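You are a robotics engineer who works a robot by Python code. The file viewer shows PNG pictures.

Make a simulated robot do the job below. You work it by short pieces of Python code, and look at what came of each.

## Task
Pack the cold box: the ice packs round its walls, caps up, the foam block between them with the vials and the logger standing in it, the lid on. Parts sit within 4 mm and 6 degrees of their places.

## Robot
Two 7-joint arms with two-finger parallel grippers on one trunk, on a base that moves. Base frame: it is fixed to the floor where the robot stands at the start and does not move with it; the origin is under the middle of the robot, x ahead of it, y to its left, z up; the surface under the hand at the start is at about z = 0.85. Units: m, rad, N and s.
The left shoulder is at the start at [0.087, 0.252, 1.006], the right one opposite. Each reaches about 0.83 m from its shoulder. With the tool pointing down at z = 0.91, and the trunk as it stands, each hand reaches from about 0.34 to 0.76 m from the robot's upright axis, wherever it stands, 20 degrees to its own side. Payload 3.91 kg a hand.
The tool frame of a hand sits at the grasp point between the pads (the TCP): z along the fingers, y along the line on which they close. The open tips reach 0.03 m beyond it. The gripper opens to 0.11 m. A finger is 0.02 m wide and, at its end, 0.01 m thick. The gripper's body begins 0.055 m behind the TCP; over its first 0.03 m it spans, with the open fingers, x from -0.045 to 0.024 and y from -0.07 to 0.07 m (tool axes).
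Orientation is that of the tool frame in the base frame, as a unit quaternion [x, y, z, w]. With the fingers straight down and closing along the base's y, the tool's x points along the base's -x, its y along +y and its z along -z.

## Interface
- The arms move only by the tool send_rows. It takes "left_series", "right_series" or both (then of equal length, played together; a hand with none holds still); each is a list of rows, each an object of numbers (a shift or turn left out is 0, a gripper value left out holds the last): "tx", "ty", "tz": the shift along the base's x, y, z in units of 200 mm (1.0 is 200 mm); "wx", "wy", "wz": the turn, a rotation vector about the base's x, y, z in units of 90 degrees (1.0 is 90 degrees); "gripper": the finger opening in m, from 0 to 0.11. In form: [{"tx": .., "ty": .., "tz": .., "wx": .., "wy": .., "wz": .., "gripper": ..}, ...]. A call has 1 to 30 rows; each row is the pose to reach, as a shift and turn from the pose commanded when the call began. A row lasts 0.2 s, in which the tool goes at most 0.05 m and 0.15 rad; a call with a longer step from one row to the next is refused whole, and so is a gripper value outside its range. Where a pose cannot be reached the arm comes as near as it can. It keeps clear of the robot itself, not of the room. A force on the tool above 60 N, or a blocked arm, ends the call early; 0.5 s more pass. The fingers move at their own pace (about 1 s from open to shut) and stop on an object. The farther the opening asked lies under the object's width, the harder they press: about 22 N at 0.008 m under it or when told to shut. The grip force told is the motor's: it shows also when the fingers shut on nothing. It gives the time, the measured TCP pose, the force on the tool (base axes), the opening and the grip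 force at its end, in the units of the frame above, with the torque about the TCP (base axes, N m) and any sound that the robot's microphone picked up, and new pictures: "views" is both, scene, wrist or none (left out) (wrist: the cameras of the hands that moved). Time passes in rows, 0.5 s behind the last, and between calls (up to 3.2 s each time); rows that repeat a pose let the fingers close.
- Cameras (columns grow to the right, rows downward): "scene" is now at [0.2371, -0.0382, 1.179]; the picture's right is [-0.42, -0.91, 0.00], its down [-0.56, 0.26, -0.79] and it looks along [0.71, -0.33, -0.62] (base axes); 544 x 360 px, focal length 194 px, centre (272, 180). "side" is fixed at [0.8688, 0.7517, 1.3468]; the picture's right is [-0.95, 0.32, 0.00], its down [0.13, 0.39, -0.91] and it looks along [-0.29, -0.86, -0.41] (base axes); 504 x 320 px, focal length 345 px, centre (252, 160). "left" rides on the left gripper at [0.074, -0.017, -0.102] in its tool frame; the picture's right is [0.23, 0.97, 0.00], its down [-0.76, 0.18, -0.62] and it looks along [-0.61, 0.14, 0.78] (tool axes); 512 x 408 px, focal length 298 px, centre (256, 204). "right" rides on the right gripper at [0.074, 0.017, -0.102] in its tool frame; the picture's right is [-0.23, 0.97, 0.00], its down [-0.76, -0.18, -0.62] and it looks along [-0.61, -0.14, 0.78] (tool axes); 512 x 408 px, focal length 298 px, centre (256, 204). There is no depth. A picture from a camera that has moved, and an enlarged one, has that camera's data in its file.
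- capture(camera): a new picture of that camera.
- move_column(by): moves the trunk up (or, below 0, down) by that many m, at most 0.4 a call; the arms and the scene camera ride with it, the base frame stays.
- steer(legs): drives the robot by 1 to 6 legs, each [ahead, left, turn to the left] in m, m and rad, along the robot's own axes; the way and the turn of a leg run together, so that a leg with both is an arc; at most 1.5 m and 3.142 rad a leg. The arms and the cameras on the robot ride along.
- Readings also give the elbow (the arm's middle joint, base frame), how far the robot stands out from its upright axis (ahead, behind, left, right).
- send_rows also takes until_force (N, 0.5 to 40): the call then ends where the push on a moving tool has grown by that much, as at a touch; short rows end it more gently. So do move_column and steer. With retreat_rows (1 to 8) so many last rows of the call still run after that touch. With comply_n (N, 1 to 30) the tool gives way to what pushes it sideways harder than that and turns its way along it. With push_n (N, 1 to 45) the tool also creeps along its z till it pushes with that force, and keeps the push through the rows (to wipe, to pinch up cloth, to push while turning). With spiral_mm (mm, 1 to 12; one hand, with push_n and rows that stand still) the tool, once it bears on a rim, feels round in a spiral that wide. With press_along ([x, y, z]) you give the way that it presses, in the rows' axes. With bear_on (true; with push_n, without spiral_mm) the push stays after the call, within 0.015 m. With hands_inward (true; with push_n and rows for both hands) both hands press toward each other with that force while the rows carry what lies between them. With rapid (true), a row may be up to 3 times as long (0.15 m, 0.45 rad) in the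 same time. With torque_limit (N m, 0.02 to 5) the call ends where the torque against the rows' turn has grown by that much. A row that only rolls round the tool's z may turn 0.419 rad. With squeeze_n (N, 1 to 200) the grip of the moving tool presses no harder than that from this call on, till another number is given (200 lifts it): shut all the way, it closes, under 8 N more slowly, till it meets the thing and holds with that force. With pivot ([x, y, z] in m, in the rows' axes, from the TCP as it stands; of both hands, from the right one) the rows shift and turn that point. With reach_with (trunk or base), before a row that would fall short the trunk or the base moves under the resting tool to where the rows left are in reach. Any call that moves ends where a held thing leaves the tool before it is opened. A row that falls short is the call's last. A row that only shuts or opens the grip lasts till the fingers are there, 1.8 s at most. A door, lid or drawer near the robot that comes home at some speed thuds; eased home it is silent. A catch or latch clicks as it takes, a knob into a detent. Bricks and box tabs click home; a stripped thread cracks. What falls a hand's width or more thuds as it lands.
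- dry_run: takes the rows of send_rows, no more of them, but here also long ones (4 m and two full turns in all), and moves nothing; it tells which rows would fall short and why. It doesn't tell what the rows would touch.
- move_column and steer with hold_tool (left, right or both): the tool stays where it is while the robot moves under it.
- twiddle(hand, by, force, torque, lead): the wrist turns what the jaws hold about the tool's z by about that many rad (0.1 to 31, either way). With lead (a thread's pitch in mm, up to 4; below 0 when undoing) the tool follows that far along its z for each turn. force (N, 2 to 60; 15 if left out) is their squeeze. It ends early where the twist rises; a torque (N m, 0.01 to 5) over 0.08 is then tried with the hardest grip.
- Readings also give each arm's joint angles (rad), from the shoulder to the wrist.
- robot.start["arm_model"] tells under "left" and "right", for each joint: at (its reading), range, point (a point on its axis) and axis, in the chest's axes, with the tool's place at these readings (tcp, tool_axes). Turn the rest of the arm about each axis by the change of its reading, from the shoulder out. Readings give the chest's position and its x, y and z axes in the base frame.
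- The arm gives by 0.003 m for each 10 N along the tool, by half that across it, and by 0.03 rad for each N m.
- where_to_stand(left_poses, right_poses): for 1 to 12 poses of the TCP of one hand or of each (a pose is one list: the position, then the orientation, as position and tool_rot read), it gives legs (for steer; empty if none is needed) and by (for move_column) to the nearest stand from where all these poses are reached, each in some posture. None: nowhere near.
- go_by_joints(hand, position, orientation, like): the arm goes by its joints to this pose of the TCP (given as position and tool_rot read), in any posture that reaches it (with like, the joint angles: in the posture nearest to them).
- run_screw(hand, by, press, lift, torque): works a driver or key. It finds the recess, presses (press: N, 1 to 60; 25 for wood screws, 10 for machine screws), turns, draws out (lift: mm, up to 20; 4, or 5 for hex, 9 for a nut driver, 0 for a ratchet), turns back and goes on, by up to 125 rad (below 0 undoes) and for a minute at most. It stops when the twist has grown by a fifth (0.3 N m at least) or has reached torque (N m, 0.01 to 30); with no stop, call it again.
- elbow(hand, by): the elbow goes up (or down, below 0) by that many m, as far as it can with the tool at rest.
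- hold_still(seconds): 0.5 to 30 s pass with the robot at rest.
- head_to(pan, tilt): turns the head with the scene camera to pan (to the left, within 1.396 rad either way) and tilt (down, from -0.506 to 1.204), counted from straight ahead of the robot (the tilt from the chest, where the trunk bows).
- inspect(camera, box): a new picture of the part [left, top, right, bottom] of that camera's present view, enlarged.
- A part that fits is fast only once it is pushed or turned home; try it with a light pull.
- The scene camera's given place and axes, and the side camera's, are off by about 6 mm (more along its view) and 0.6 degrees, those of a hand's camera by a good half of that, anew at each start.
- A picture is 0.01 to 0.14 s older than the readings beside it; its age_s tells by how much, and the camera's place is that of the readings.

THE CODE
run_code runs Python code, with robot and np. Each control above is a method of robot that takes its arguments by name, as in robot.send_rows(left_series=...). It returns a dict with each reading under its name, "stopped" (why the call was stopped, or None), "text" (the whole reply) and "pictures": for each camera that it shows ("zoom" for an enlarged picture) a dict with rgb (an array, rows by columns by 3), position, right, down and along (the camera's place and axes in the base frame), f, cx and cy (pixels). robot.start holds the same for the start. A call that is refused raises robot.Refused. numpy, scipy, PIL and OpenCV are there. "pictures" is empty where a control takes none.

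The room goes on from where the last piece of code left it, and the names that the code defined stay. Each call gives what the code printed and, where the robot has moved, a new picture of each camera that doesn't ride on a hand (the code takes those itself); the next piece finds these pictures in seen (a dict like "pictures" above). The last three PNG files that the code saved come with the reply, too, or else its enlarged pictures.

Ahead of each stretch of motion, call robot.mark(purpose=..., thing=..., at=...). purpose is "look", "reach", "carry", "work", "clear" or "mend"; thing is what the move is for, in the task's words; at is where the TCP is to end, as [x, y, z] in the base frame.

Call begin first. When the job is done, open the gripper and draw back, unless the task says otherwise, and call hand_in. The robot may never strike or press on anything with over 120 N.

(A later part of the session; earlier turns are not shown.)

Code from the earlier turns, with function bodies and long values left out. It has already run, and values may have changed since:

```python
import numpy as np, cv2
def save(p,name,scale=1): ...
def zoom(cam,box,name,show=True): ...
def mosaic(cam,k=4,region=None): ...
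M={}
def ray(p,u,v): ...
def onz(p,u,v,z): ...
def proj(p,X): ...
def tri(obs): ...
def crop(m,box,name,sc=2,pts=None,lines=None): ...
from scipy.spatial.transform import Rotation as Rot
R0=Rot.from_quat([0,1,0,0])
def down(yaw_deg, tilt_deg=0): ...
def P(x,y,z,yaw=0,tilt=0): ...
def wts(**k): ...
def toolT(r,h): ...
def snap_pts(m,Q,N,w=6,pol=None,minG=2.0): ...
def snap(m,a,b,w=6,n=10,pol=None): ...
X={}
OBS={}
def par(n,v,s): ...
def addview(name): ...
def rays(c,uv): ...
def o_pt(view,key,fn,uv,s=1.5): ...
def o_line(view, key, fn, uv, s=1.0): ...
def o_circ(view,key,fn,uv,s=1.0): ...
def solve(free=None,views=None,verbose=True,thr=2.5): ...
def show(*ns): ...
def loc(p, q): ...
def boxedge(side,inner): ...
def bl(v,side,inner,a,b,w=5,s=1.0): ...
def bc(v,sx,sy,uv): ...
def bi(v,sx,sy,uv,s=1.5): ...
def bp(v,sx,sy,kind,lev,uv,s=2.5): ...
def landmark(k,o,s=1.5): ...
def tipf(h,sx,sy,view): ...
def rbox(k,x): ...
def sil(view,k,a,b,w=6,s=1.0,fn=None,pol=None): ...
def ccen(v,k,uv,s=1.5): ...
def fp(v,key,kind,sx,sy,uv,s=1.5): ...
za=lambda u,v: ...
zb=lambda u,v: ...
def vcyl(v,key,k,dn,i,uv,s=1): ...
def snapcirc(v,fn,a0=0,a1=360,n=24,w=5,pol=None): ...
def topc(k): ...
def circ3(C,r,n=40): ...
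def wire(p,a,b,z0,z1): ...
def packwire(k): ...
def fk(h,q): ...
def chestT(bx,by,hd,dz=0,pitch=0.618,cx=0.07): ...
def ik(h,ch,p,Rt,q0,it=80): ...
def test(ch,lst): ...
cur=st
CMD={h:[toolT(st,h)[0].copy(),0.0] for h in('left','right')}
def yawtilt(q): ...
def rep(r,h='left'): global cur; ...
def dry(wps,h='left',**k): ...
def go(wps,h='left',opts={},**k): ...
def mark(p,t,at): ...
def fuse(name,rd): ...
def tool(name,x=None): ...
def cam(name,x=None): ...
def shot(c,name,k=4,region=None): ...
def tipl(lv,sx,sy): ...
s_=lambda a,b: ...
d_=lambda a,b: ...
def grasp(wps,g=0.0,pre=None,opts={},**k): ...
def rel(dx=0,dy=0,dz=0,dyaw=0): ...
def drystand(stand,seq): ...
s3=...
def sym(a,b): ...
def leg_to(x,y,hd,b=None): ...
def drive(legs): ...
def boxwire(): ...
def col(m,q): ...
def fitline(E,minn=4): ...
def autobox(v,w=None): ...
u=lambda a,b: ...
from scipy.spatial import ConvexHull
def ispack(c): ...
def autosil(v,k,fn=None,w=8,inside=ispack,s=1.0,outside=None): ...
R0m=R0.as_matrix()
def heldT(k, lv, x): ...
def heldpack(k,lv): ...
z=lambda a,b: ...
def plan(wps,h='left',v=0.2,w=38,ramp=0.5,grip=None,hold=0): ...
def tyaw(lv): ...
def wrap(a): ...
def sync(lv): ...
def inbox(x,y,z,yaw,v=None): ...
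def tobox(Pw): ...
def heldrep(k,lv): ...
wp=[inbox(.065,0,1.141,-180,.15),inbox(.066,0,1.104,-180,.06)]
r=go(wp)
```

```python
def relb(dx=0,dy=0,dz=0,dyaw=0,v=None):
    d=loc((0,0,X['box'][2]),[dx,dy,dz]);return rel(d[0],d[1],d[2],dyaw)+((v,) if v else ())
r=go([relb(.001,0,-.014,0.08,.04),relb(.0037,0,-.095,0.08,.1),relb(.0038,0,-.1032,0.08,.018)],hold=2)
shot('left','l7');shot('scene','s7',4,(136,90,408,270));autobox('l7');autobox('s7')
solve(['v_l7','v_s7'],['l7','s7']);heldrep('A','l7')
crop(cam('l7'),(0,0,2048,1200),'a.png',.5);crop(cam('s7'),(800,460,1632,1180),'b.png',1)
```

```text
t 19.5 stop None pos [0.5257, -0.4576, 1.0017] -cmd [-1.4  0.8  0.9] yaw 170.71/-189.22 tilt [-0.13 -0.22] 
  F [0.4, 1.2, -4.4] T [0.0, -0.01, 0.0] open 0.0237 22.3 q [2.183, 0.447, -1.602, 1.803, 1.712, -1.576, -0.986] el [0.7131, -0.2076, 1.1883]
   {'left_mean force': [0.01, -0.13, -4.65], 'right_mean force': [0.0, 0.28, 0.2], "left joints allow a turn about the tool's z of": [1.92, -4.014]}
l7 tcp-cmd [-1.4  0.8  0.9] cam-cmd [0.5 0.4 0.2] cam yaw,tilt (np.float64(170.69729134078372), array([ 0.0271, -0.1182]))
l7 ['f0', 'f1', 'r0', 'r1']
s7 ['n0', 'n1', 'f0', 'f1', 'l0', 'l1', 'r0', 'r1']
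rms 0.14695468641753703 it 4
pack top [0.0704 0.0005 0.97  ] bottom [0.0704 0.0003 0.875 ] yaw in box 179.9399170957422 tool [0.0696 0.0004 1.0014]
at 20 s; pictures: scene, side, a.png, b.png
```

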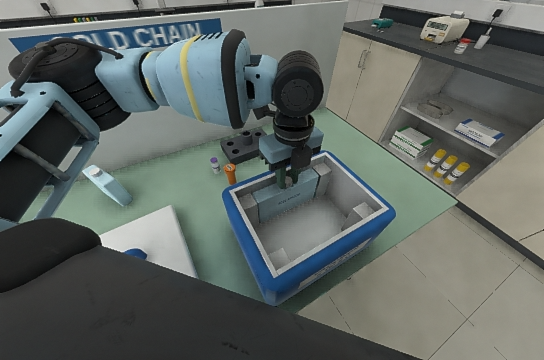

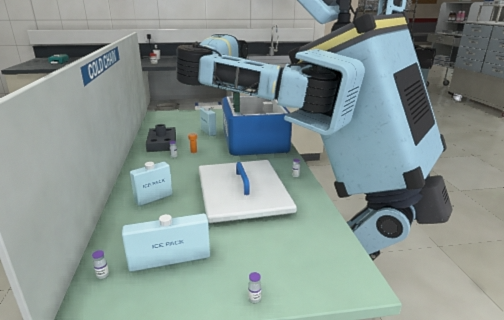

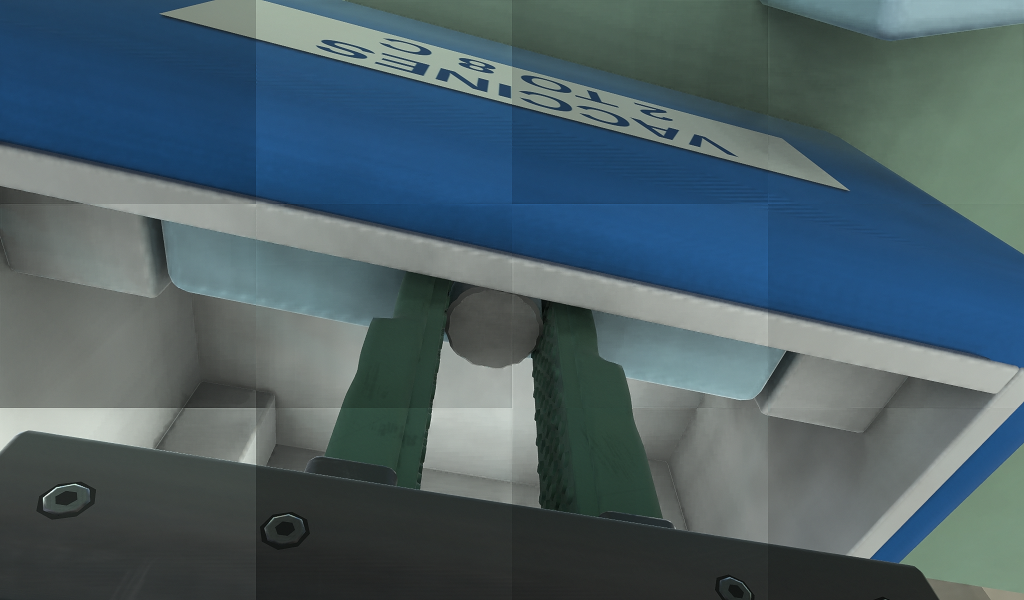

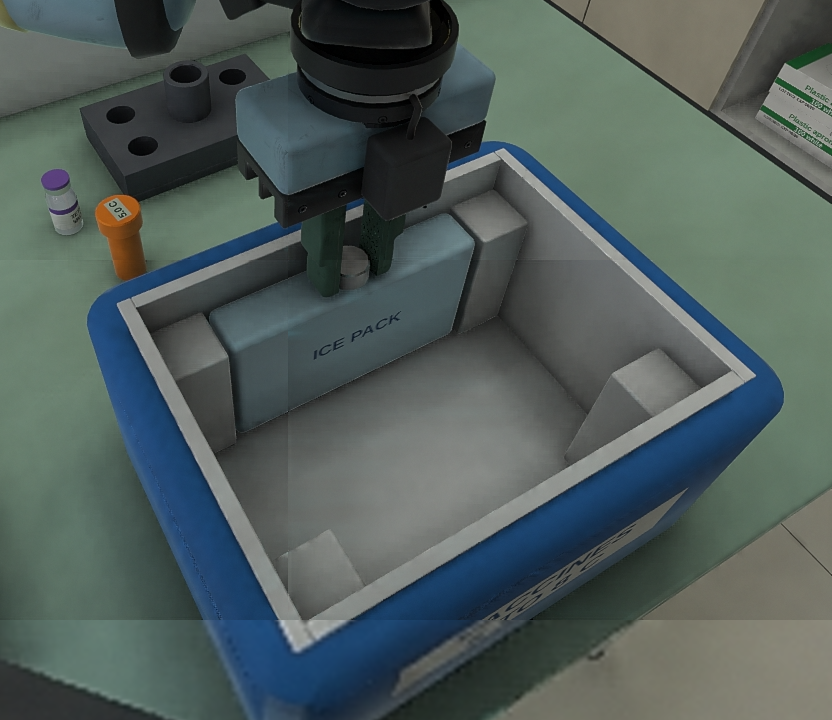

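```python
c_before=CMD['left'][0].copy()
r=go([relb(-.0003,0,-.005,0,.008)],ramp=0.2,opts=dict(until_force=2.5))
print(c_before)
```

```text
t 20.7 stop stopped in row 3 (left hand): the force on the tool changed by as much as was asked; the commanded pose now lies on the row's line, as far along as the tool got pos [0.5259, -0.4579, 1.0018] -cmd [-0.9  0.5  6. ] yaw 170.71/-189.22 tilt [-0.13 -0.22] 
  F [0.0, -0.4, -5.4] T [0.0, 0.02, 0.0] open 0.0237 22.1 q [2.182, 0.445, -1.6, 1.801, 1.712, -1.576, -0.988] el [0.7131, -0.2076, 1.1883]
   {"left joints allow a turn about the tool's z of": [1.92, -4.014], 'stopped in row 3 (left hand)': "the force on the tool changed by as much as was asked; the commanded pose now lies on the row's line, as far along as the tool got"}
STOPPED: time: 20.7
left_position: [0.5259, -0.4579, 1.0018]
left_tool_rot: [0.997, -0.081, 0.001, -0.002]
left_force: [0.0, -0.4, -5.4]
left_wrist_torque: [0.0, 0.02, 0.0]
left_opening: 0.0237
left_finger_force: 22.1
left_joint angles: [2.182, 0.445, -1.6, 1.801, 1.712, -1.576, -0.988]
left_elbow: [0.7131, -0.2076, 1.1883]
right_position: [0.158, -0.5482, 1.3888]
right_tool_rot: [0.462, 0.887, 0.001, 0.001]
right_force: [-1.2, 0.5, -0.3]
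right_wrist_torque: [0.02, 0.02, -0.01]
right_opening: 0.1097
right_finger_force: 0.1
right_joint angles: [0.379, 2.539, 0.801, 1.471, -0.522, 2.014, -2.51]
right_elb
[ 0.5271 -0.4584  1.0008]
at 21 s; pictures: scene, side
```

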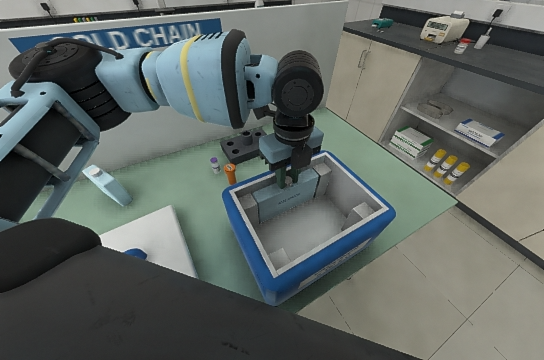

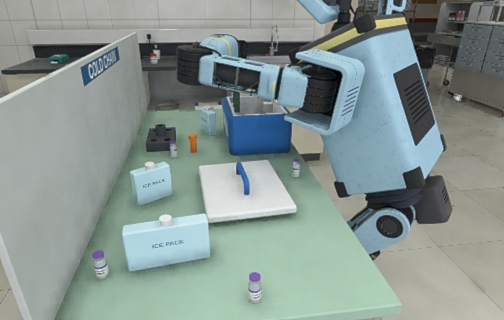

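```python
def release(wps,g=0.04,settle=0.0,thing='',nxt=None,**k):
    # settle a little, open, then leave along wps
    c0=CMD['left'][0].copy();pre=[]
    if settle: pre=[dict(tz=-settle/.2)]
    pre+=[dict(tz=-settle/.2,gripper=g)]
    CMD['left'][0]=c0-[0,0,settle];rows,path=plan(wps,**k)
    for q in rows: q['tz']-=settle/.2
    CMD['left'][0]=c0
    r=robot.send_rows(left_series=pre+rows);CMD['left']=[path[-1,:3].copy(),path[-1,3]];rep(r)
    if r['stopped']: print('STOPPED')
    return r
CMD['left'][0]=c_before+[-.0002,0,.0002]
d=X['Dd'];yD=np.degrees(d[2])-180
dry([rel(dz=.05),(d[0],d[1],1.05,yD),(d[0],d[1],.977,yD)])
mark('clear','ice pack',rel(dz=.035))
r=release([rel(dz=.035)+(.12,)],settle=.0015,ramp=0.3)
mark('reach','ice pack',(d[0],d[1],.976))
r=go([rel(.01,-.015,.014,2),(d[0],d[1],1.048,yD),(d[0],d[1],1.003,yD,.1)])
shot('left','l8');shot('scene','s8',4,(136,90,408,270));autobox('l8');autobox('s8');autosil('l8','Dd',w=12)
solve();show('cam_left','Dd','packd','v_l8');print(tool('l8')[0],tyaw('l8'),CMD['left'])
crop(cam('l8'),(0,0,2048,1200),'a.png',.6,lines=packwire('Dd'));crop(cam('s8'),(800,460,1632,1180),'b.png',1)
```

```text
10 rows: every row is in reach
t 22.4 stop None pos [0.5262, -0.4572, 1.0357] -cmd [-0.7  1.2 -0.3] yaw 170.71/-189.22 tilt [-0.13 -0.22] 
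  F [-0.4, -0.7, 0.0] T [0.01, -0.05, 0.03] open 0.0396 0.0 q [2.225, 0.44, -1.553, 1.78, 1.765, -1.634, -0.993] el [0.7118, -0.214, 1.2007]
   {"left joints allow a turn about the tool's z of": [1.92, -4.363]}
t 24.7 stop None pos [0.6102, -0.5896, 1.0017] -cmd [-2.4  0.9 -1.3] yaw -169.67/-169.63 tilt [-0.57 -0.05] 
  F [0.1, -1.0, 0.4] T [0.02, 0.04, 0.05] open 0.0396 0.0 q [2.142, 0.157, -1.607, 0.986, 1.663, -1.618, -1.173] el [0.6469, -0.2854, 1.1735]
   {"left joints allow a turn about the tool's z of": [1.745, -4.189]}
l8 tcp-cmd [-2.4  0.9 -1.3] cam-cmd [ 0.2  0.5 -0.6] cam yaw,tilt (np.float64(-169.7361932179841), array([-0.3918, -0.035 ]))
l8 []
s8 ['n0', 'n1', 'f0', 'f1', 'l0', 'l1', 'r0', 'r1']
l8 Dd []
rms 0.42535136003961665 it 4
 bad ('side0', 'B_e23_833') [2.8 2.9]
cam_left [ 0.0035  0.0008 -0.0022 -0.0071  0.0051  0.0038  0.0006] +- [0.2 0.5 0.8 1.2 1.2 1.1 1.4]
Dd [ 0.6125 -0.5904  0.1809] +- [0.6 0.8 5.7]
packd [0.0163 0.0828 0.0502 0.9448 0.0061 0.9545 0.0119] +- [0.2 0.2 0.3 0.9 0.5 1.  0.1]
v_l8 [0. 0. 0. 0. 0. 0.] +- [0.7 0.7 0.7 1.5 1.5 1.5]
[ 0.6115 -0.5898  1.002 ] -169.7047898983489 [array([ 0.6126, -0.5905,  1.003 ]), np.float64(-169.63104721912742)]
at 25 s; pictures: scene, side, a.png, b.png
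```

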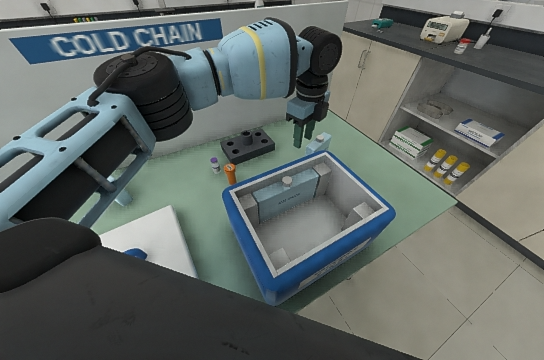

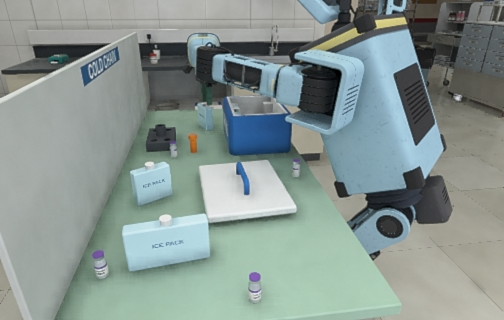

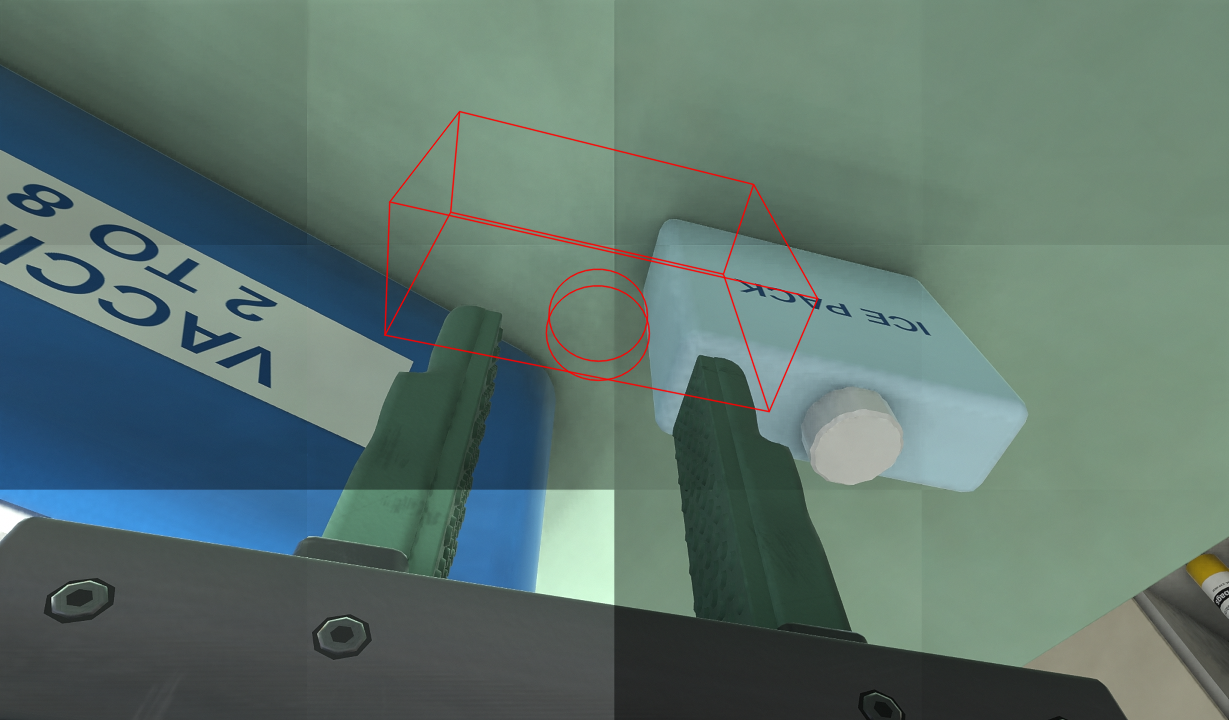

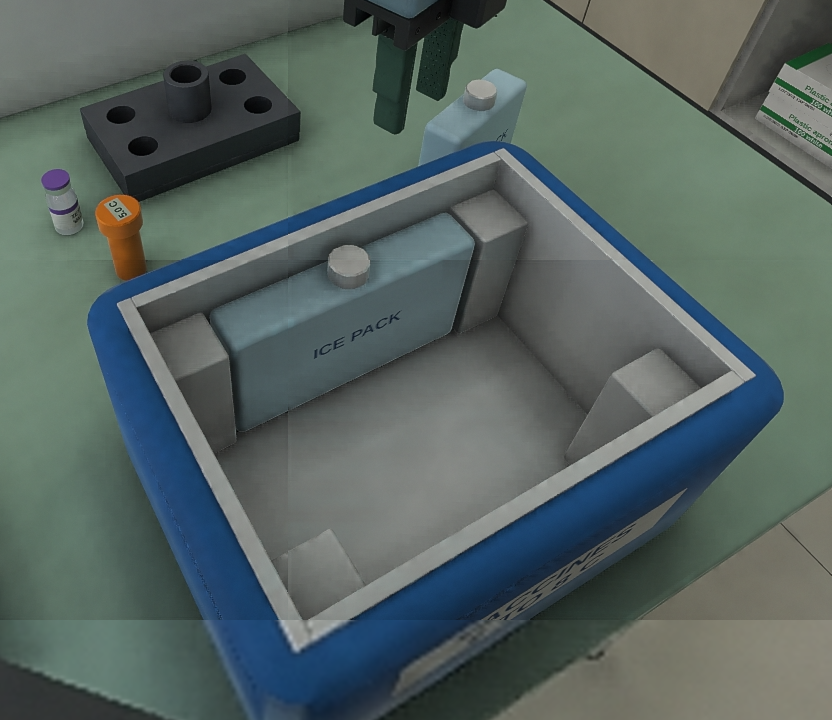

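```python
rbox0=rbox
def rbox(k,x):
    if k=='lid' or k[:3]=='lid': a,b,z1,z0,r=x['lidd']
    else:
        d=x['packd'];r=d[4];a,b,z0,z1=d[0],d[1] if k[0] in 'AB' else d[2],x['zt'][0],d[3]
        if k.endswith('in'): dz=x['post'][3]-z0;z0=z0+dz;z1=z1+dz
    return loc(x[k],np.array([[i*(a-r),j*(b-r),z] for i in(-1,1) for j in(-1,1) for z in(z0+r,z1-r)])),r
q1=onz(cam('l8'),856/.6,446/.6,X['packd'][5]);q2=onz(cam('s8'),1280,549,X['packd'][5]);print(q1,q2)
par('D2',[q1[0],q1[1],.18],np.array([.05,.05,.5]));ccen('l8','D2',(856/.6,446/.6),3);ccen('s8','D2',(1280,549),3)
for it in range(2):
    autosil('l8','D2',w=14);autosil('s8','D2',w=6);solve(['D2','v_l8','v_s8'],['l8','s8'])
show('D2');print(np.degrees(X['D2'][2]))
shot('side','d8')
def allwire(ks): 
    L=[]
    for k in ks:
        if k[0] in 'VL': L.append(circ3(*topc(k)(X)))
        elif k[:3]=='lid': d=X['lidd'];L+=wire(X[k],d[0],d[1],d[3],d[2])
        elif k[:4]=='foam': d=X['foamd'];L+=wire(X[k],d[0],d[1],X['zt'][0],d[2])
        else: d=X['packd'];L+=wire(X[k],d[0],d[1] if k[0] in 'AB' else d[2],X['zt'][0],d[3])+[circ3(*topc(k)(X))]
    return L
crop(cam('d8'),(300,300,1400,1250),'a.png',1,lines=allwire(['B','C','D2','V1','V2','V3','V4','LOG','lid','foam']))
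crop(cam('l7'),(1300,0,2048,300),'b.png',1,lines=allwire(['Dd']))
crop(cam('l8'),(900,250,1900,900),'c.png',.8,lines=allwire(['D2']))
d=X['D2'];yD=np.degrees(d[2])-180
dry([(d[0],d[1],1.003,yD),(d[0],d[1],.976,yD),(d[0],d[1],1.02,yD),(d[0]-.005,d[1]+.04,1.135,yD),inbox(0,-.097,1.14,-90)],w=60)
```

```text
[ 0.6099 -0.6643  0.9545] [ 0.6123 -0.6658  0.9545]
l8 D2 [(5, 4), (1, 5), (3, 1), (2, 3), (6, 2)]
s8 D2 [(5, 7), (1, 5), (0, 1), (7, 6)]
rms 0.3038620255787467 it 4
l8 D2 [(5, 4), (1, 5), (3, 1), (2, 3), (6, 2)]
s8 D2 [(5, 7), (1, 5), (0, 1), (7, 6)]
rms 0.2990439411358031 it 4
D2 [ 0.6101 -0.6642  0.1726] +- [0.5 0.6 4.2]
9.889977343609438
16 rows: left hand would fall short: row 3, 4, 5, 6, 7, 8 (row 3: the arm is stretched; short by 0.006 m and 0.0 rad; another posture of the arm reaches the last pose; with reach_with the robot looks for a place from which the rows are in reach)
at 25 s; pictures: scene, side, a.png, b.png, c.png
```

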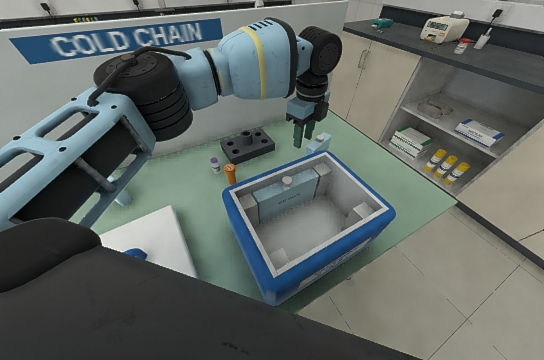

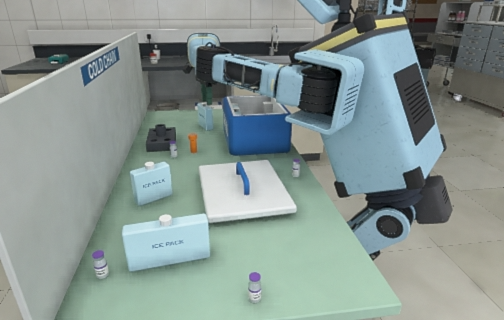

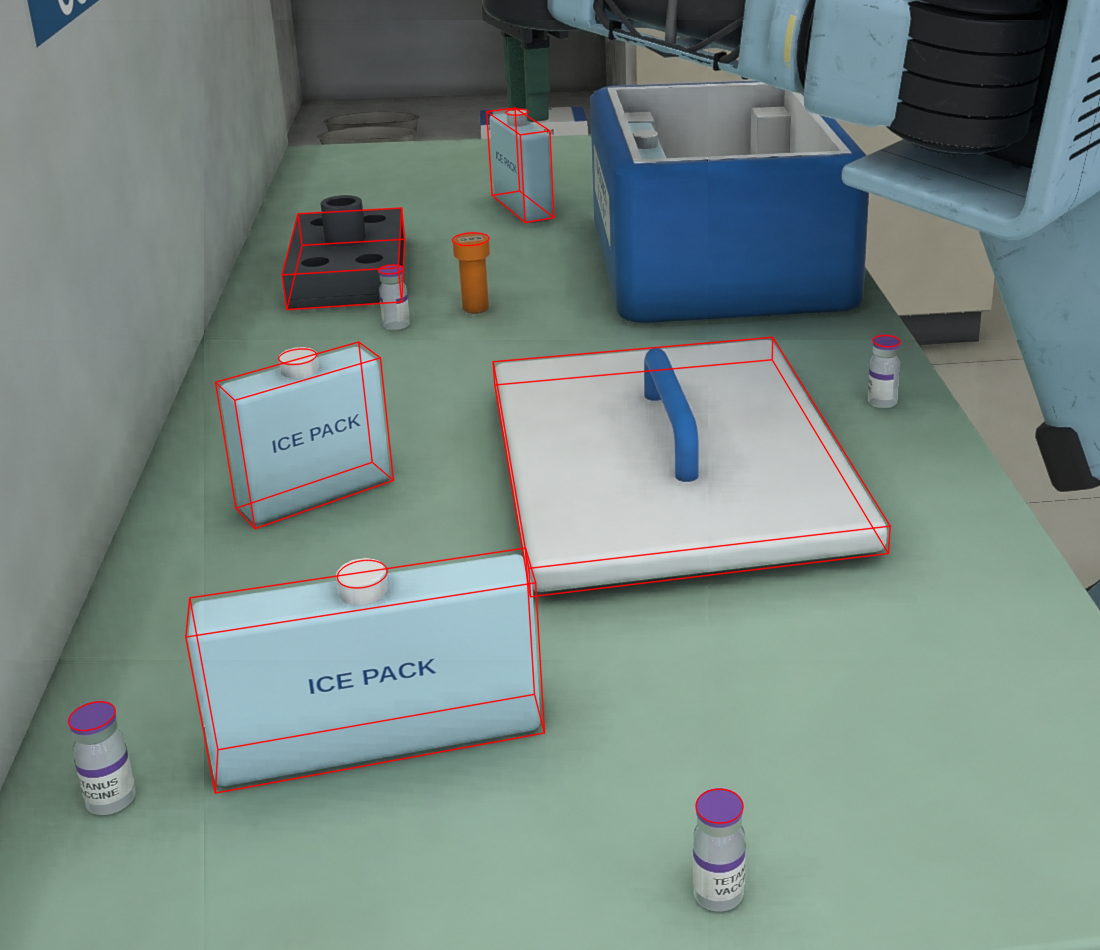

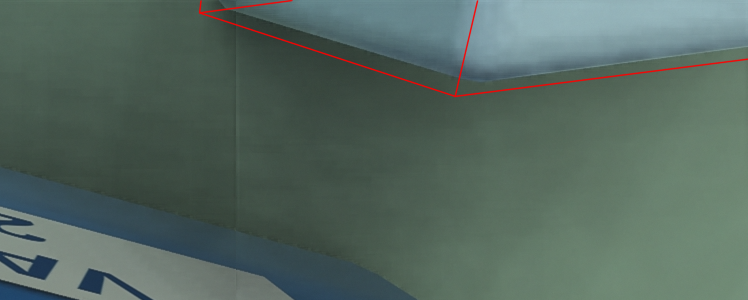

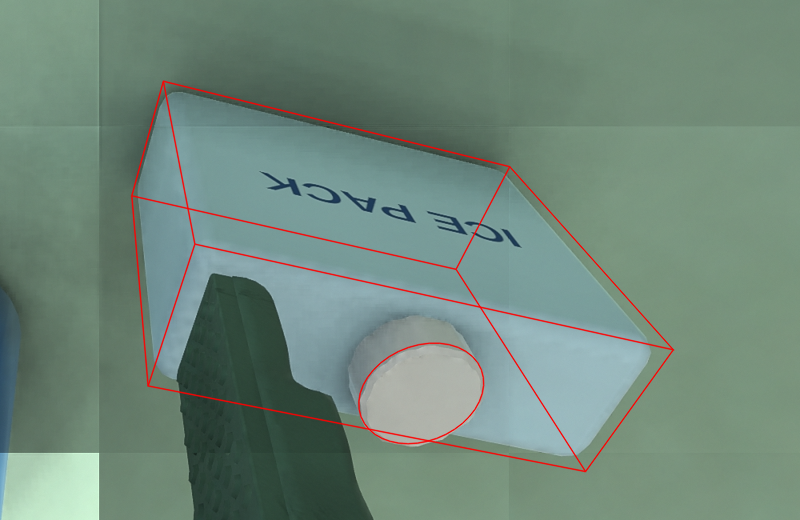

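```python
sD=[(d[0],d[1],1.003,yD),(d[0],d[1],.976,yD),(d[0],d[1],1.02,yD),(d[0]-.003,d[1]+.03,1.135,yD),inbox(0,-.097,1.14,-90),inbox(0,-.102,1.0,-90),inbox(0,-.102,1.05,-90),(.7,-.35,1.05,-80),(.864,-.1125,1.02,-69),(.864,-.1125,.977,-69),(.85,-.15,1.02,-69),(.72,-.28,1.11,-80),inbox(0,.097,1.14,-90),inbox(0,.102,1.0,-90)]
sB=[inbox(0,.102,1.05,-90),(.75,-.28,1.04,-95),(.86,-.05,1.01,-93),(.847,.155,1.0,-92.6),(.847,.155,.977,-92.6),(.85,.155,1.0,-92.6),(.88,-.05,1.0,-110),(.86,-.22,1.03,-130),(.75,-.35,1.12,-160),inbox(-.066,0,1.14,-180),inbox(-.07,0,1.0,-180),inbox(-.07,0,1.05,-180),(.804,-.525,1.0,-188),(.804,-.525,.92,-188)]
sV=[inbox(.024,.055,1.05,-50),inbox(.024,.055,.95,-50),inbox(-.024,.055,.95,-130),inbox(-.024,.055,1.05,-130)]+s3[1:7]
for sd in [(.2035,-.157,-55.2),(.19,-.16,-57)]:
    print(sd,'shoulder',loc((sd[0],sd[1],np.radians(sd[2])),[.063,.252,0]))
    for s in(sD,sB,sV): print('  ',drystand(sd,s)[:170])
```

```text
(0.2035, -0.157, -55.2) shoulder [ 0.4464 -0.0649  0.    ]
   every row is in reach
   every row is in reach
   every row is in reach
(0.19, -0.16, -57) shoulder [ 0.4357 -0.0756  0.    ]
   every row is in reach
   every row is in reach
   every row is in reach
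at 25 s; pictures: scene, side
```

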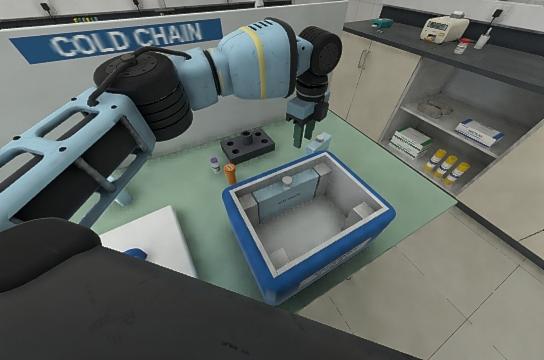

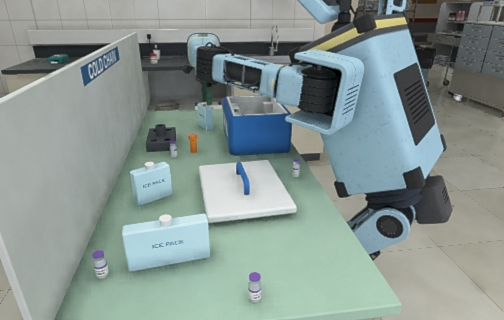

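```python
sync('l8');mark('reach','ice pack',(d[0],d[1],.976))
b=cur['robot x, y, heading'];r=drive([leg_to(b[0],b[1]-.043,np.degrees(b[2]))])
CMD['left'][0]=(CMD['left'][0]+np.array(r['left_position']))/2
dry([(d[0],d[1],1.0,yD,.1),(d[0],d[1],.976,yD)])
if not r['stopped']:
    r=go([(d[0],d[1],.999,yD,.08)])
shot('left','l9');shot('scene','s9',4,(136,90,408,270));autobox('s9');autosil('l9','D2',w=14);autosil('s9','D2',w=6)
solve();show('D2','v_l9');print(tool('l9')[0],tyaw('l9'),CMD['left'],np.degrees(X['D2'][2])-180)
crop(cam('l9'),(400,100,1600,900),'a.png',.7,lines=allwire(['D2']))
```

```text
t 26.3 stop None pos [0.6107, -0.6326, 1.0031] -cmd [-1.1 -5.   1.3] yaw -169.67/-169.36 tilt [ 0. -0.] 
  F [-0.4, 0.6, -0.5] T [0.0, -0.01, 0.01] open 0.0396 0.0 q [2.14, 0.157, -1.604, 0.981, 1.667, -1.618, -1.176] el [0.6467, -0.3272, 1.1743]
base [ 0.1958 -0.1573 -0.957 ] -54.832060994019784
5 rows: every row is in reach
t 27.6 stop None pos [0.6087, -0.6678, 0.9991] -cmd [-1.4 -3.6  0.1] yaw -170.13/-170.11 tilt [ 0.02 -0.23] 
  F [0.1, -0.3, 1.2] T [0.0, -0.01, -0.02] open 0.0396 0.0 q [2.124, -0.016, -1.599, 0.658, 1.651, -1.628, -1.335] el [0.5985, -0.3604, 1.167]
   {"left joints allow a turn about the tool's z of": [1.571, -4.363]}
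l9 tcp-cmd [-1.4 -3.6  0.1] cam-cmd [ 0.1 -3.3 -0. ] cam yaw,tilt (np.float64(-170.2802265080397), array([ 0.1573, -0.2183]))
s9 ['n0', 'n1', 'f0', 'f1', 'l0', 'l1', 'r0', 'r1']
l9 D2 [(4, 6), (1, 5), (3, 1), (6, 7)]
s9 D2 [(5, 7), (1, 5), (0, 1), (7, 6)]
rms 0.4166445402970681 it 4
 bad ('side0', 'B_e23_833') [2.8 2.9]
D2 [ 0.6102 -0.6652  0.1729] +- [0.5 0.5 2.8]
v_l9 [-0.0002  0.001   0.0002  0.0004 -0.0002 -0.    ] +- [0.5 0.5 0.4 1.4 1.4 1.4]
[ 0.6093 -0.6667  0.9992] -170.20647520551685 [array([ 0.6101, -0.6642,  0.999 ]), np.float64(-170.11002265639056)] -170.0940937875144
at 28 s; pictures: scene, side, a.png
```

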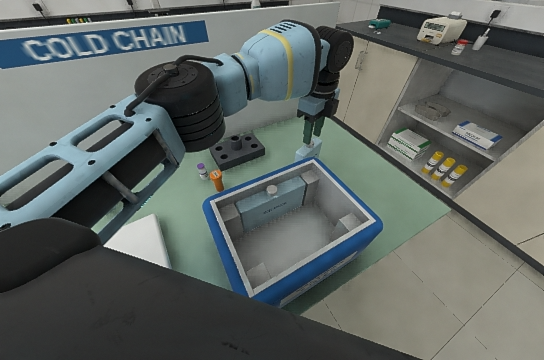

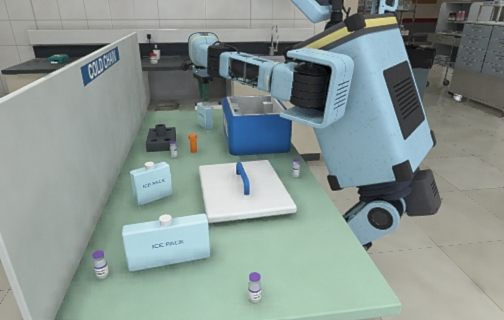

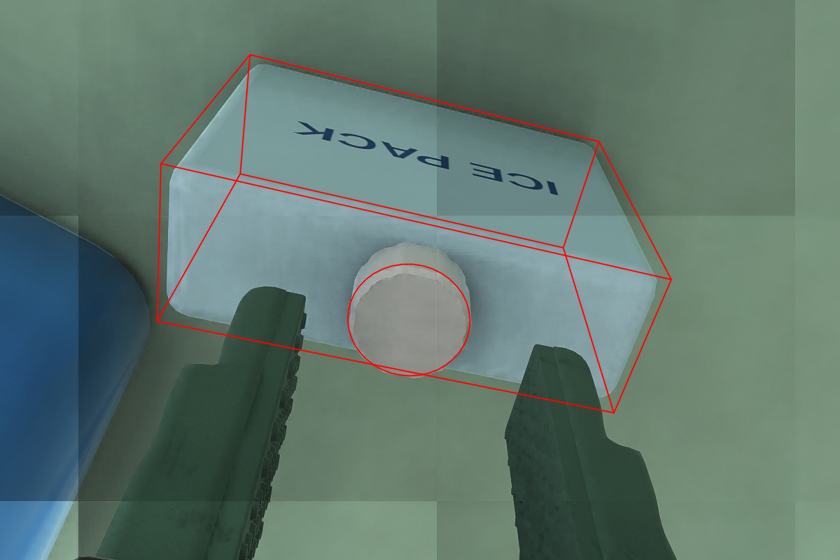

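```python
sync('l9');d=X['D2'];yD=np.degrees(d[2])-180
r=grasp([(d[0],d[1],.976,yD)],v=0.06)
if not r['stopped'] and 0.021<r['left_opening']<0.026:
    mark('carry','ice pack',inbox(0,-.102,1.0,-90))
    wp=[rel(dz=.012)+(.06,),(d[0]+.002,d[1]+.025,1.135,yD,.15),inbox(.05,-.11,1.142,-108,.15),inbox(0,-.097,1.14,-90,.12),inbox(0,-.098,1.104,-90,.06)]
    dry(wp);r=go(wp)
    shot('left','l10');shot('scene','s10',4,(136,90,408,270));autobox('l10');autobox('s10')
    par('h_D',[0,0,-.001,0,0,0],np.array([.002,.0005,.002,.01,.02,.03]))
    for it in range(2):
        for v in('l10','s10'): autosil(v,'hD',heldpack('D','l10'),14-6*it)
        solve(['h_D','v_l10','v_s10'],['l10','s10'])
    show('h_D','v_l10');heldrep('D','l10')
    crop(cam('l10'),(0,0,2048,1200),'a.png',.5,lines=boxwire());crop(cam('s10'),(800,460,1632,1180),'b.png',1,lines=boxwire())
```

```text
t 29.6 stop None pos [0.6112, -0.6659, 0.9758] -cmd [ 1.  -0.7 -0.2] yaw -170.24/-170.09 tilt [ 0. -0.] 
  F [0.0, -0.6, -0.1] T [-0.02, 0.01, 0.03] open 0.0235 21.6 q [2.086, 0.003, -1.6, 0.693, 1.628, -1.593, -1.319] el [0.6065, -0.3587, 1.1562]
   {'left_mean force': [-0.07, -0.23, 0.49], 'right_mean force': [-0.08, -0.17, -0.25], "left joints allow a turn about the tool's z of": [1.571, -4.363]}
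21 rows: every row is in reach
t 34.1 stop None pos [0.4427, -0.5441, 1.1041] -cmd [ 0.6 -0.3  0.1] yaw -99.66/-99.33 tilt [ 0.13 -0.34] 
  F [-0.3, -0.3, -2.3] T [-0.01, 0.03, 0.0] open 0.0233 22.2 q [2.379, 0.168, -1.543, 1.545, 1.918, -1.665, 0.623] el [0.6382, -0.3082, 1.2534]
   {"left joints allow a turn about the tool's z of": [3.665, -2.618]}
l10 tcp-cmd [ 0.6 -0.3  0.1] cam-cmd [ 1.2 -0.5 -1.3] cam yaw,tilt (np.float64(-99.61685546837549), array([ 0.2798, -0.2589]))
l10 ['n0', 'n1', 'f0', 'f1']
s10 ['n0', 'n1', 'f0', 'f1', 'l0', 'l1', 'r0', 'r1']
l10 hD [(2, 0), (3, 2), (7, 3), (1, 5), (0, 1)]
s10 hD [(7, 3), (5, 7), (4, 5), (2, 0), (3, 2)]
rms 0.3974601727123876 it 4
l10 hD [(2, 0), (3, 2), (7, 3), (1, 5), (0, 1)]
s10 hD [(7, 3), (5, 7), (4, 5), (2, 0), (3, 2)]
rms 0.3731939487582075 it 4
h_D [ 0.001   0.0001 -0.0012 -0.0005 -0.0037 -0.0021] +- [0.2 0.1 0.2 2.3 2.7 3. ]
v_l10 [ 0.0003 -0.0001 -0.0003  0.     -0.0002  0.0003] +- [0.2 0.4 0.2 1.4 1.4 1.3]
pack top [ 0.0012 -0.0991  1.0719] bottom [ 0.0007 -0.099   0.9769] yaw in box -90.41617075882709 tool [ 0.0012 -0.0983  1.1031]
at 34 s; pictures: scene, side, a.png, b.png
```

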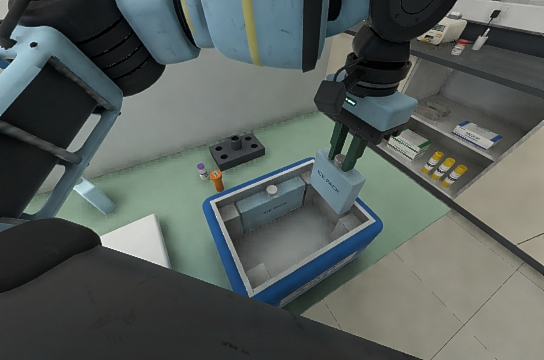

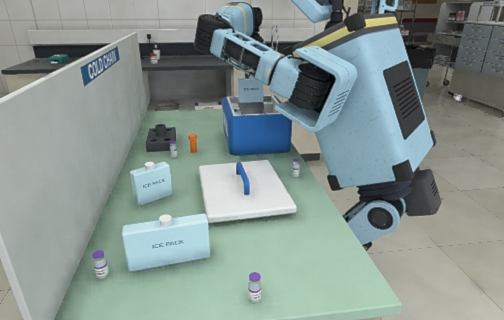

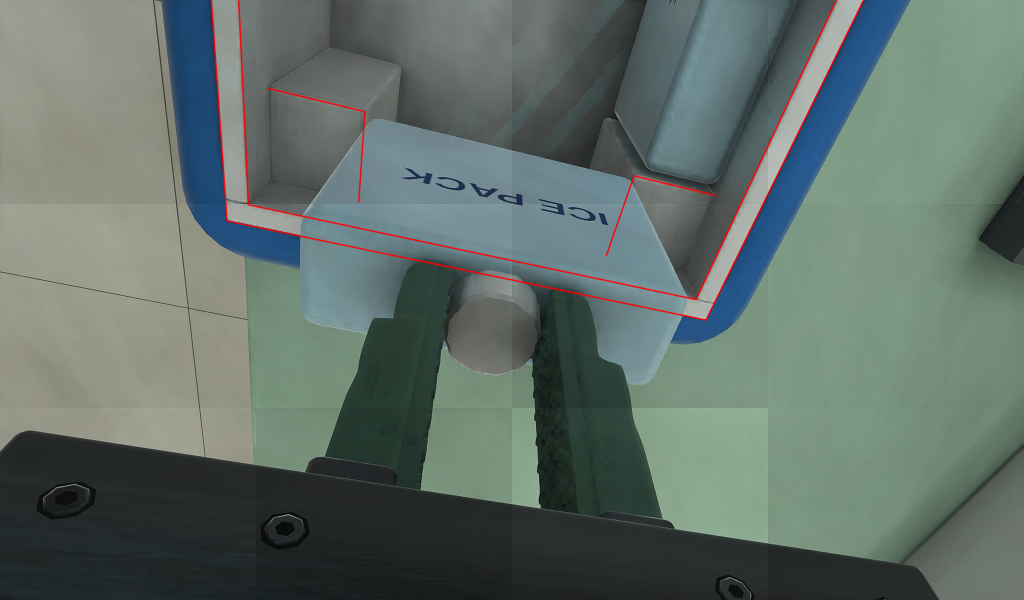

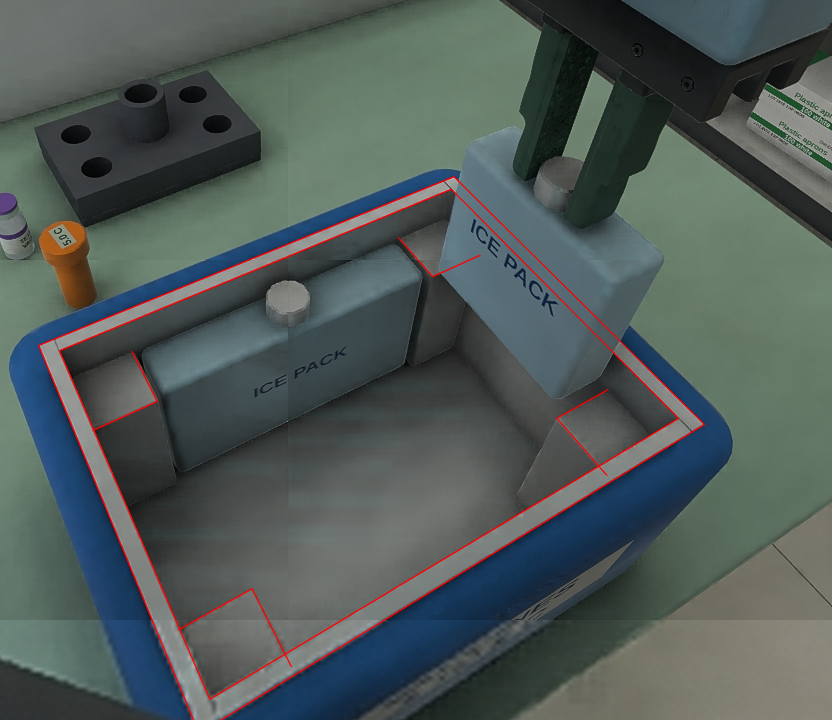

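```python
r=go([relb(-.0009,-.0005,-.005,.4,.03),relb(-.0009,-.001,-.014,.4,.04),relb(-.0009,-.0032,-.095,.4,.1),relb(-.0009,-.0032,-.1037,.4,.018)],hold=2)
if not r['stopped'] and -1.8<r['left_mean force'][2]<8:
    mark('clear','ice pack',rel(dz=.035));r=release([rel(dz=.035)+(.12,)],ramp=0.3)
    c=X['C'];yC=np.degrees(c[2])-180;mark('reach','ice pack',(c[0],c[1],.976))
    wp=[rel(.02,.012,.016,1),(.70,-.36,1.055,-83),(c[0]-.01,c[1]-.02,1.035,yC),(c[0],c[1],1.001,yC,.1)];dry(wp,v=.22);r=go(wp,v=.22)
    shot('left','l11');shot('scene','s11',4,(0,90,408,270));autobox('s11');autosil('l11','C',w=14)
    solve(['C','v_l11','v_s11']);show('C','v_l11');print(tool('l11')[0],tyaw('l11'),CMD['left'],np.degrees(X['C'][2])-180)
    crop(cam('l11'),(400,100,1600,900),'a.png',.7,lines=allwire(['C']));crop(cam('s11'),(800,460,1632,1180),'b.png',1)
```

```text
t 36.8 stop None pos [0.44, -0.547, 1.0013] -cmd [-0.6 -0.2  1. ] yaw -99.08/-98.93 tilt [ 0.15 -0.17] 
  F [-0.2, -0.4, -2.5] T [0.0, -0.03, -0.03] open 0.0234 22.2 q [2.241, 0.171, -1.672, 1.632, 1.778, -1.496, 0.675] el [0.6471, -0.3226, 1.2059]
   {'left_mean force': [0.14, -0.09, -1.47], 'right_mean force': [0.12, 0.0, -0.11], "left joints allow a turn about the tool's z of": [3.665, -2.793]}
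t 38.3 stop None pos [0.4412, -0.5468, 1.0346] -cmd [ 0.6  0.  -0.7] yaw -99.08/-98.93 tilt [ 0.15 -0.17] 
  F [0.3, -0.6, -0.1] T [0.03, -0.05, 0.03] open 0.0405 0.0 q [2.281, 0.175, -1.623, 1.613, 1.822, -1.553, 0.663] el [0.6461, -0.3167, 1.2222]
   {"left joints allow a turn about the tool's z of": [3.665, -2.618]}
19 rows: every row is in reach
t 42.4 stop None pos [0.8644, -0.1142, 1.0003] -cmd [ 0.6 -1.6 -0.7] yaw -69.64/-69.47 tilt [0.32 0.06] 
  F [0.4, 0.1, -0.2] T [0.01, 0.03, 0.02] open 0.0405 0.0 q [2.337, 1.735, -1.672, 1.862, 1.585, -1.775, -0.122] el [0.7025, 0.1386, 1.1286]
   {"left joints allow a turn about the tool's z of": [2.793, -2.967]}
l11 tcp-cmd [ 0.6 -1.6 -0.7] cam-cmd [ 2.1 -0.7 -0.8] cam yaw,tilt (np.float64(-69.58335422445893), array([0.1784, 0.1085]))
s11 ['n0', 'n1', 'f0', 'f1', 'l0', 'l1', 'r0', 'r1']
l11 C [(1, 5), (3, 1), (7, 3), (6, 7), (4, 6), (5, 4)]
rms 0.37956594734117305 it 4
C [ 0.8639 -0.1126  1.9298] +- [0.3 0.2 2.3]
v_l11 [-0.0012  0.0002  0.0005  0.0006  0.0002 -0.0001] +- [0.3 0.2 0.2 1.2 1.3 1.4]
[ 0.864  -0.1135  1.0008] -69.61382484521846 [array([ 0.8638, -0.1126,  1.001 ]), np.float64(-69.4696542789532)] -69.43105197515017
at 42 s; pictures: scene, side, a.png, b.png
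```

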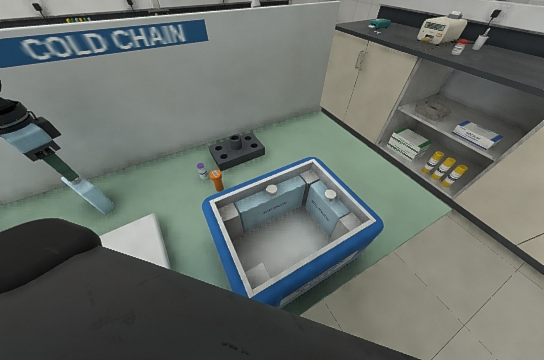

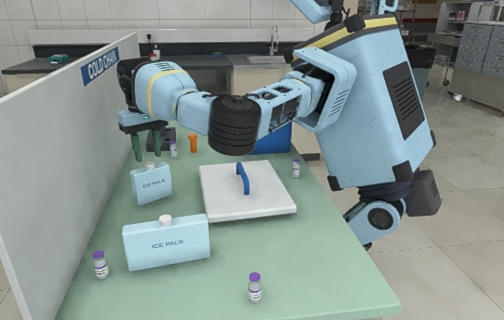

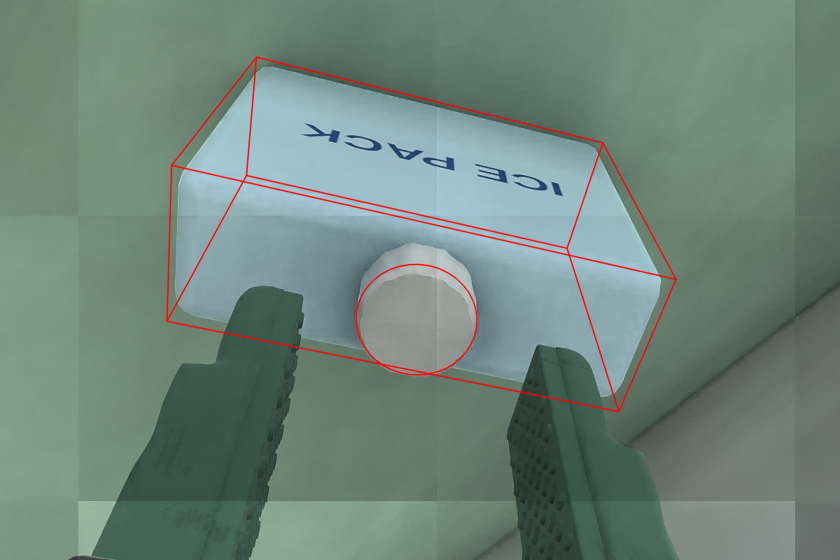

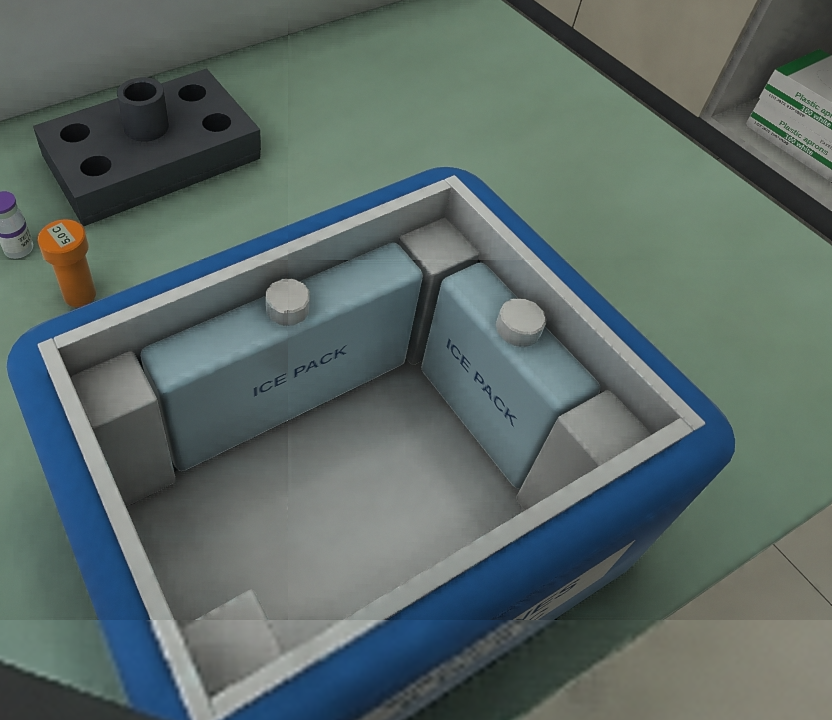

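```python
def dryok(wps,**k):
    rows,path=plan(wps,**k);t=robot.dry_run(left_series=rows)['text'];print(len(rows),'rows:',t);return 'every row' in t
def hover_pack(k,n):
    l,s='l%d'%n,'s%d'%n
    shot('left',l);shot('scene',s,4,(136,0,408,360));autobox(l);autobox(s)
    par('h_'+k,[0,0,-.001,0,0,0],np.array([.002,.0005,.002,.01,.02,.03]))
    for it in range(2):
        for v in(l,s): autosil(v,'h'+k,heldpack(k,l),14-6*it)
        solve(['h_'+k,'v_'+l,'v_'+s],[l,s])
    show('h_'+k,'v_'+l,'v_'+s);o=heldrep(k,l)
    crop(cam(l),(0,0,2048,1200),'a.png',.5,lines=boxwire());crop(cam(s),(700,460,1632,1250),'b.png',.9,lines=boxwire());return o
sync('l11');c=X['C'];yC=np.degrees(c[2])-180
r=grasp([(c[0],c[1],.976,yC)],v=0.06)
if not r['stopped'] and 0.021<r['left_opening']<0.026:
    mark('carry','ice pack',inbox(0,.102,1.0,-90))
    wp=[rel(dz=.012)+(.06,),(.81,-.23,1.04,-75,.18),(.68,-.34,1.135,-86,.18),inbox(.03,.092,1.141,-90,.18),inbox(0,.097,1.14,-90,.1),inbox(0,.098,1.104,-90,.06)]
    if dryok(wp): r=go(wp);hover_pack('C',12)
```

```text
t 44.3 stop None pos [0.8644, -0.1132, 0.976] -cmd [ 0.5 -0.6  0. ] yaw -69.64/-69.43 tilt [0.32 0.06] 
  F [-0.8, 0.2, 0.3] T [0.02, 0.01, 0.0] open 0.0233 21.8 q [2.293, 1.747, -1.707, 1.871, 1.567, -1.7, -0.127] el [0.6942, 0.1443, 1.13]
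   {'left_mean force': [-0.07, -0.14, -0.52], 'right_mean force': [-0.02, 0.32, -0.16], "left joints allow a turn about the tool's z of": [2.793, -3.142]}
23 rows: every row is in reach
t 49.4 stop None pos [0.4747, -0.3511, 1.1033] -cmd [ 0.9 -0.7 -0.7] yaw -99.33/-99.33 tilt [-0.01 -0.16] 
  F [0.6, -0.6, -2.2] T [0.01, -0.01, 0.02] open 0.0233 21.5 q [2.545, 0.644, -1.534, 2.278, 2.108, -1.564, 0.869] el [0.7246, -0.1706, 1.2813]
   {"left joints allow a turn about the tool's z of": [4.014, -2.269]}
l12 tcp-cmd [ 0.9 -0.7 -0.7] cam-cmd [ 1.3  0.  -0.5] cam yaw,tilt (np.float64(-99.2691259110949), array([-0.0965, -0.0392]))
l12 ['n0', 'n1', 'f0', 'f1', 'l0', 'l1']
s12 ['n0', 'n1', 'f0', 'f1', 'l0', 'l1', 'r0', 'r1']
l12 hC [(2, 0), (3, 2), (1, 5), (0, 1)]
s12 hC [(4, 5), (0, 4)]
rms 0.585585717620138 it 4
l12 hC [(2, 0), (3, 2), (1, 5), (0, 1)]
s12 hC [(4, 5), (0, 4)]
rms 0.5739043334065571 it 4
h_C [-0.      0.     -0.0013  0.0042 -0.0046  0.0022] +- [0.2 0.1 0.5 2.8 2.8 2.8]
v_l12 [-0.0005  0.      0.0001  0.0006  0.0004  0.0004] +- [0.2 0.2 0.3 1.4 1.4 1. ]
v_s12 [-0.0001  0.     -0.0001 -0.0003  0.0004  0.0002] +- [0.4 0.4 0.5 1.1 1.2 1.2]
pack top [0.0007 0.0979 1.0722] bottom [0.0011 0.0977 0.9772] yaw in box -89.82436653540103 tool [0.0007 0.0978 1.1035]
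at 49 s; pictures: scene, side, a.png, b.png
```

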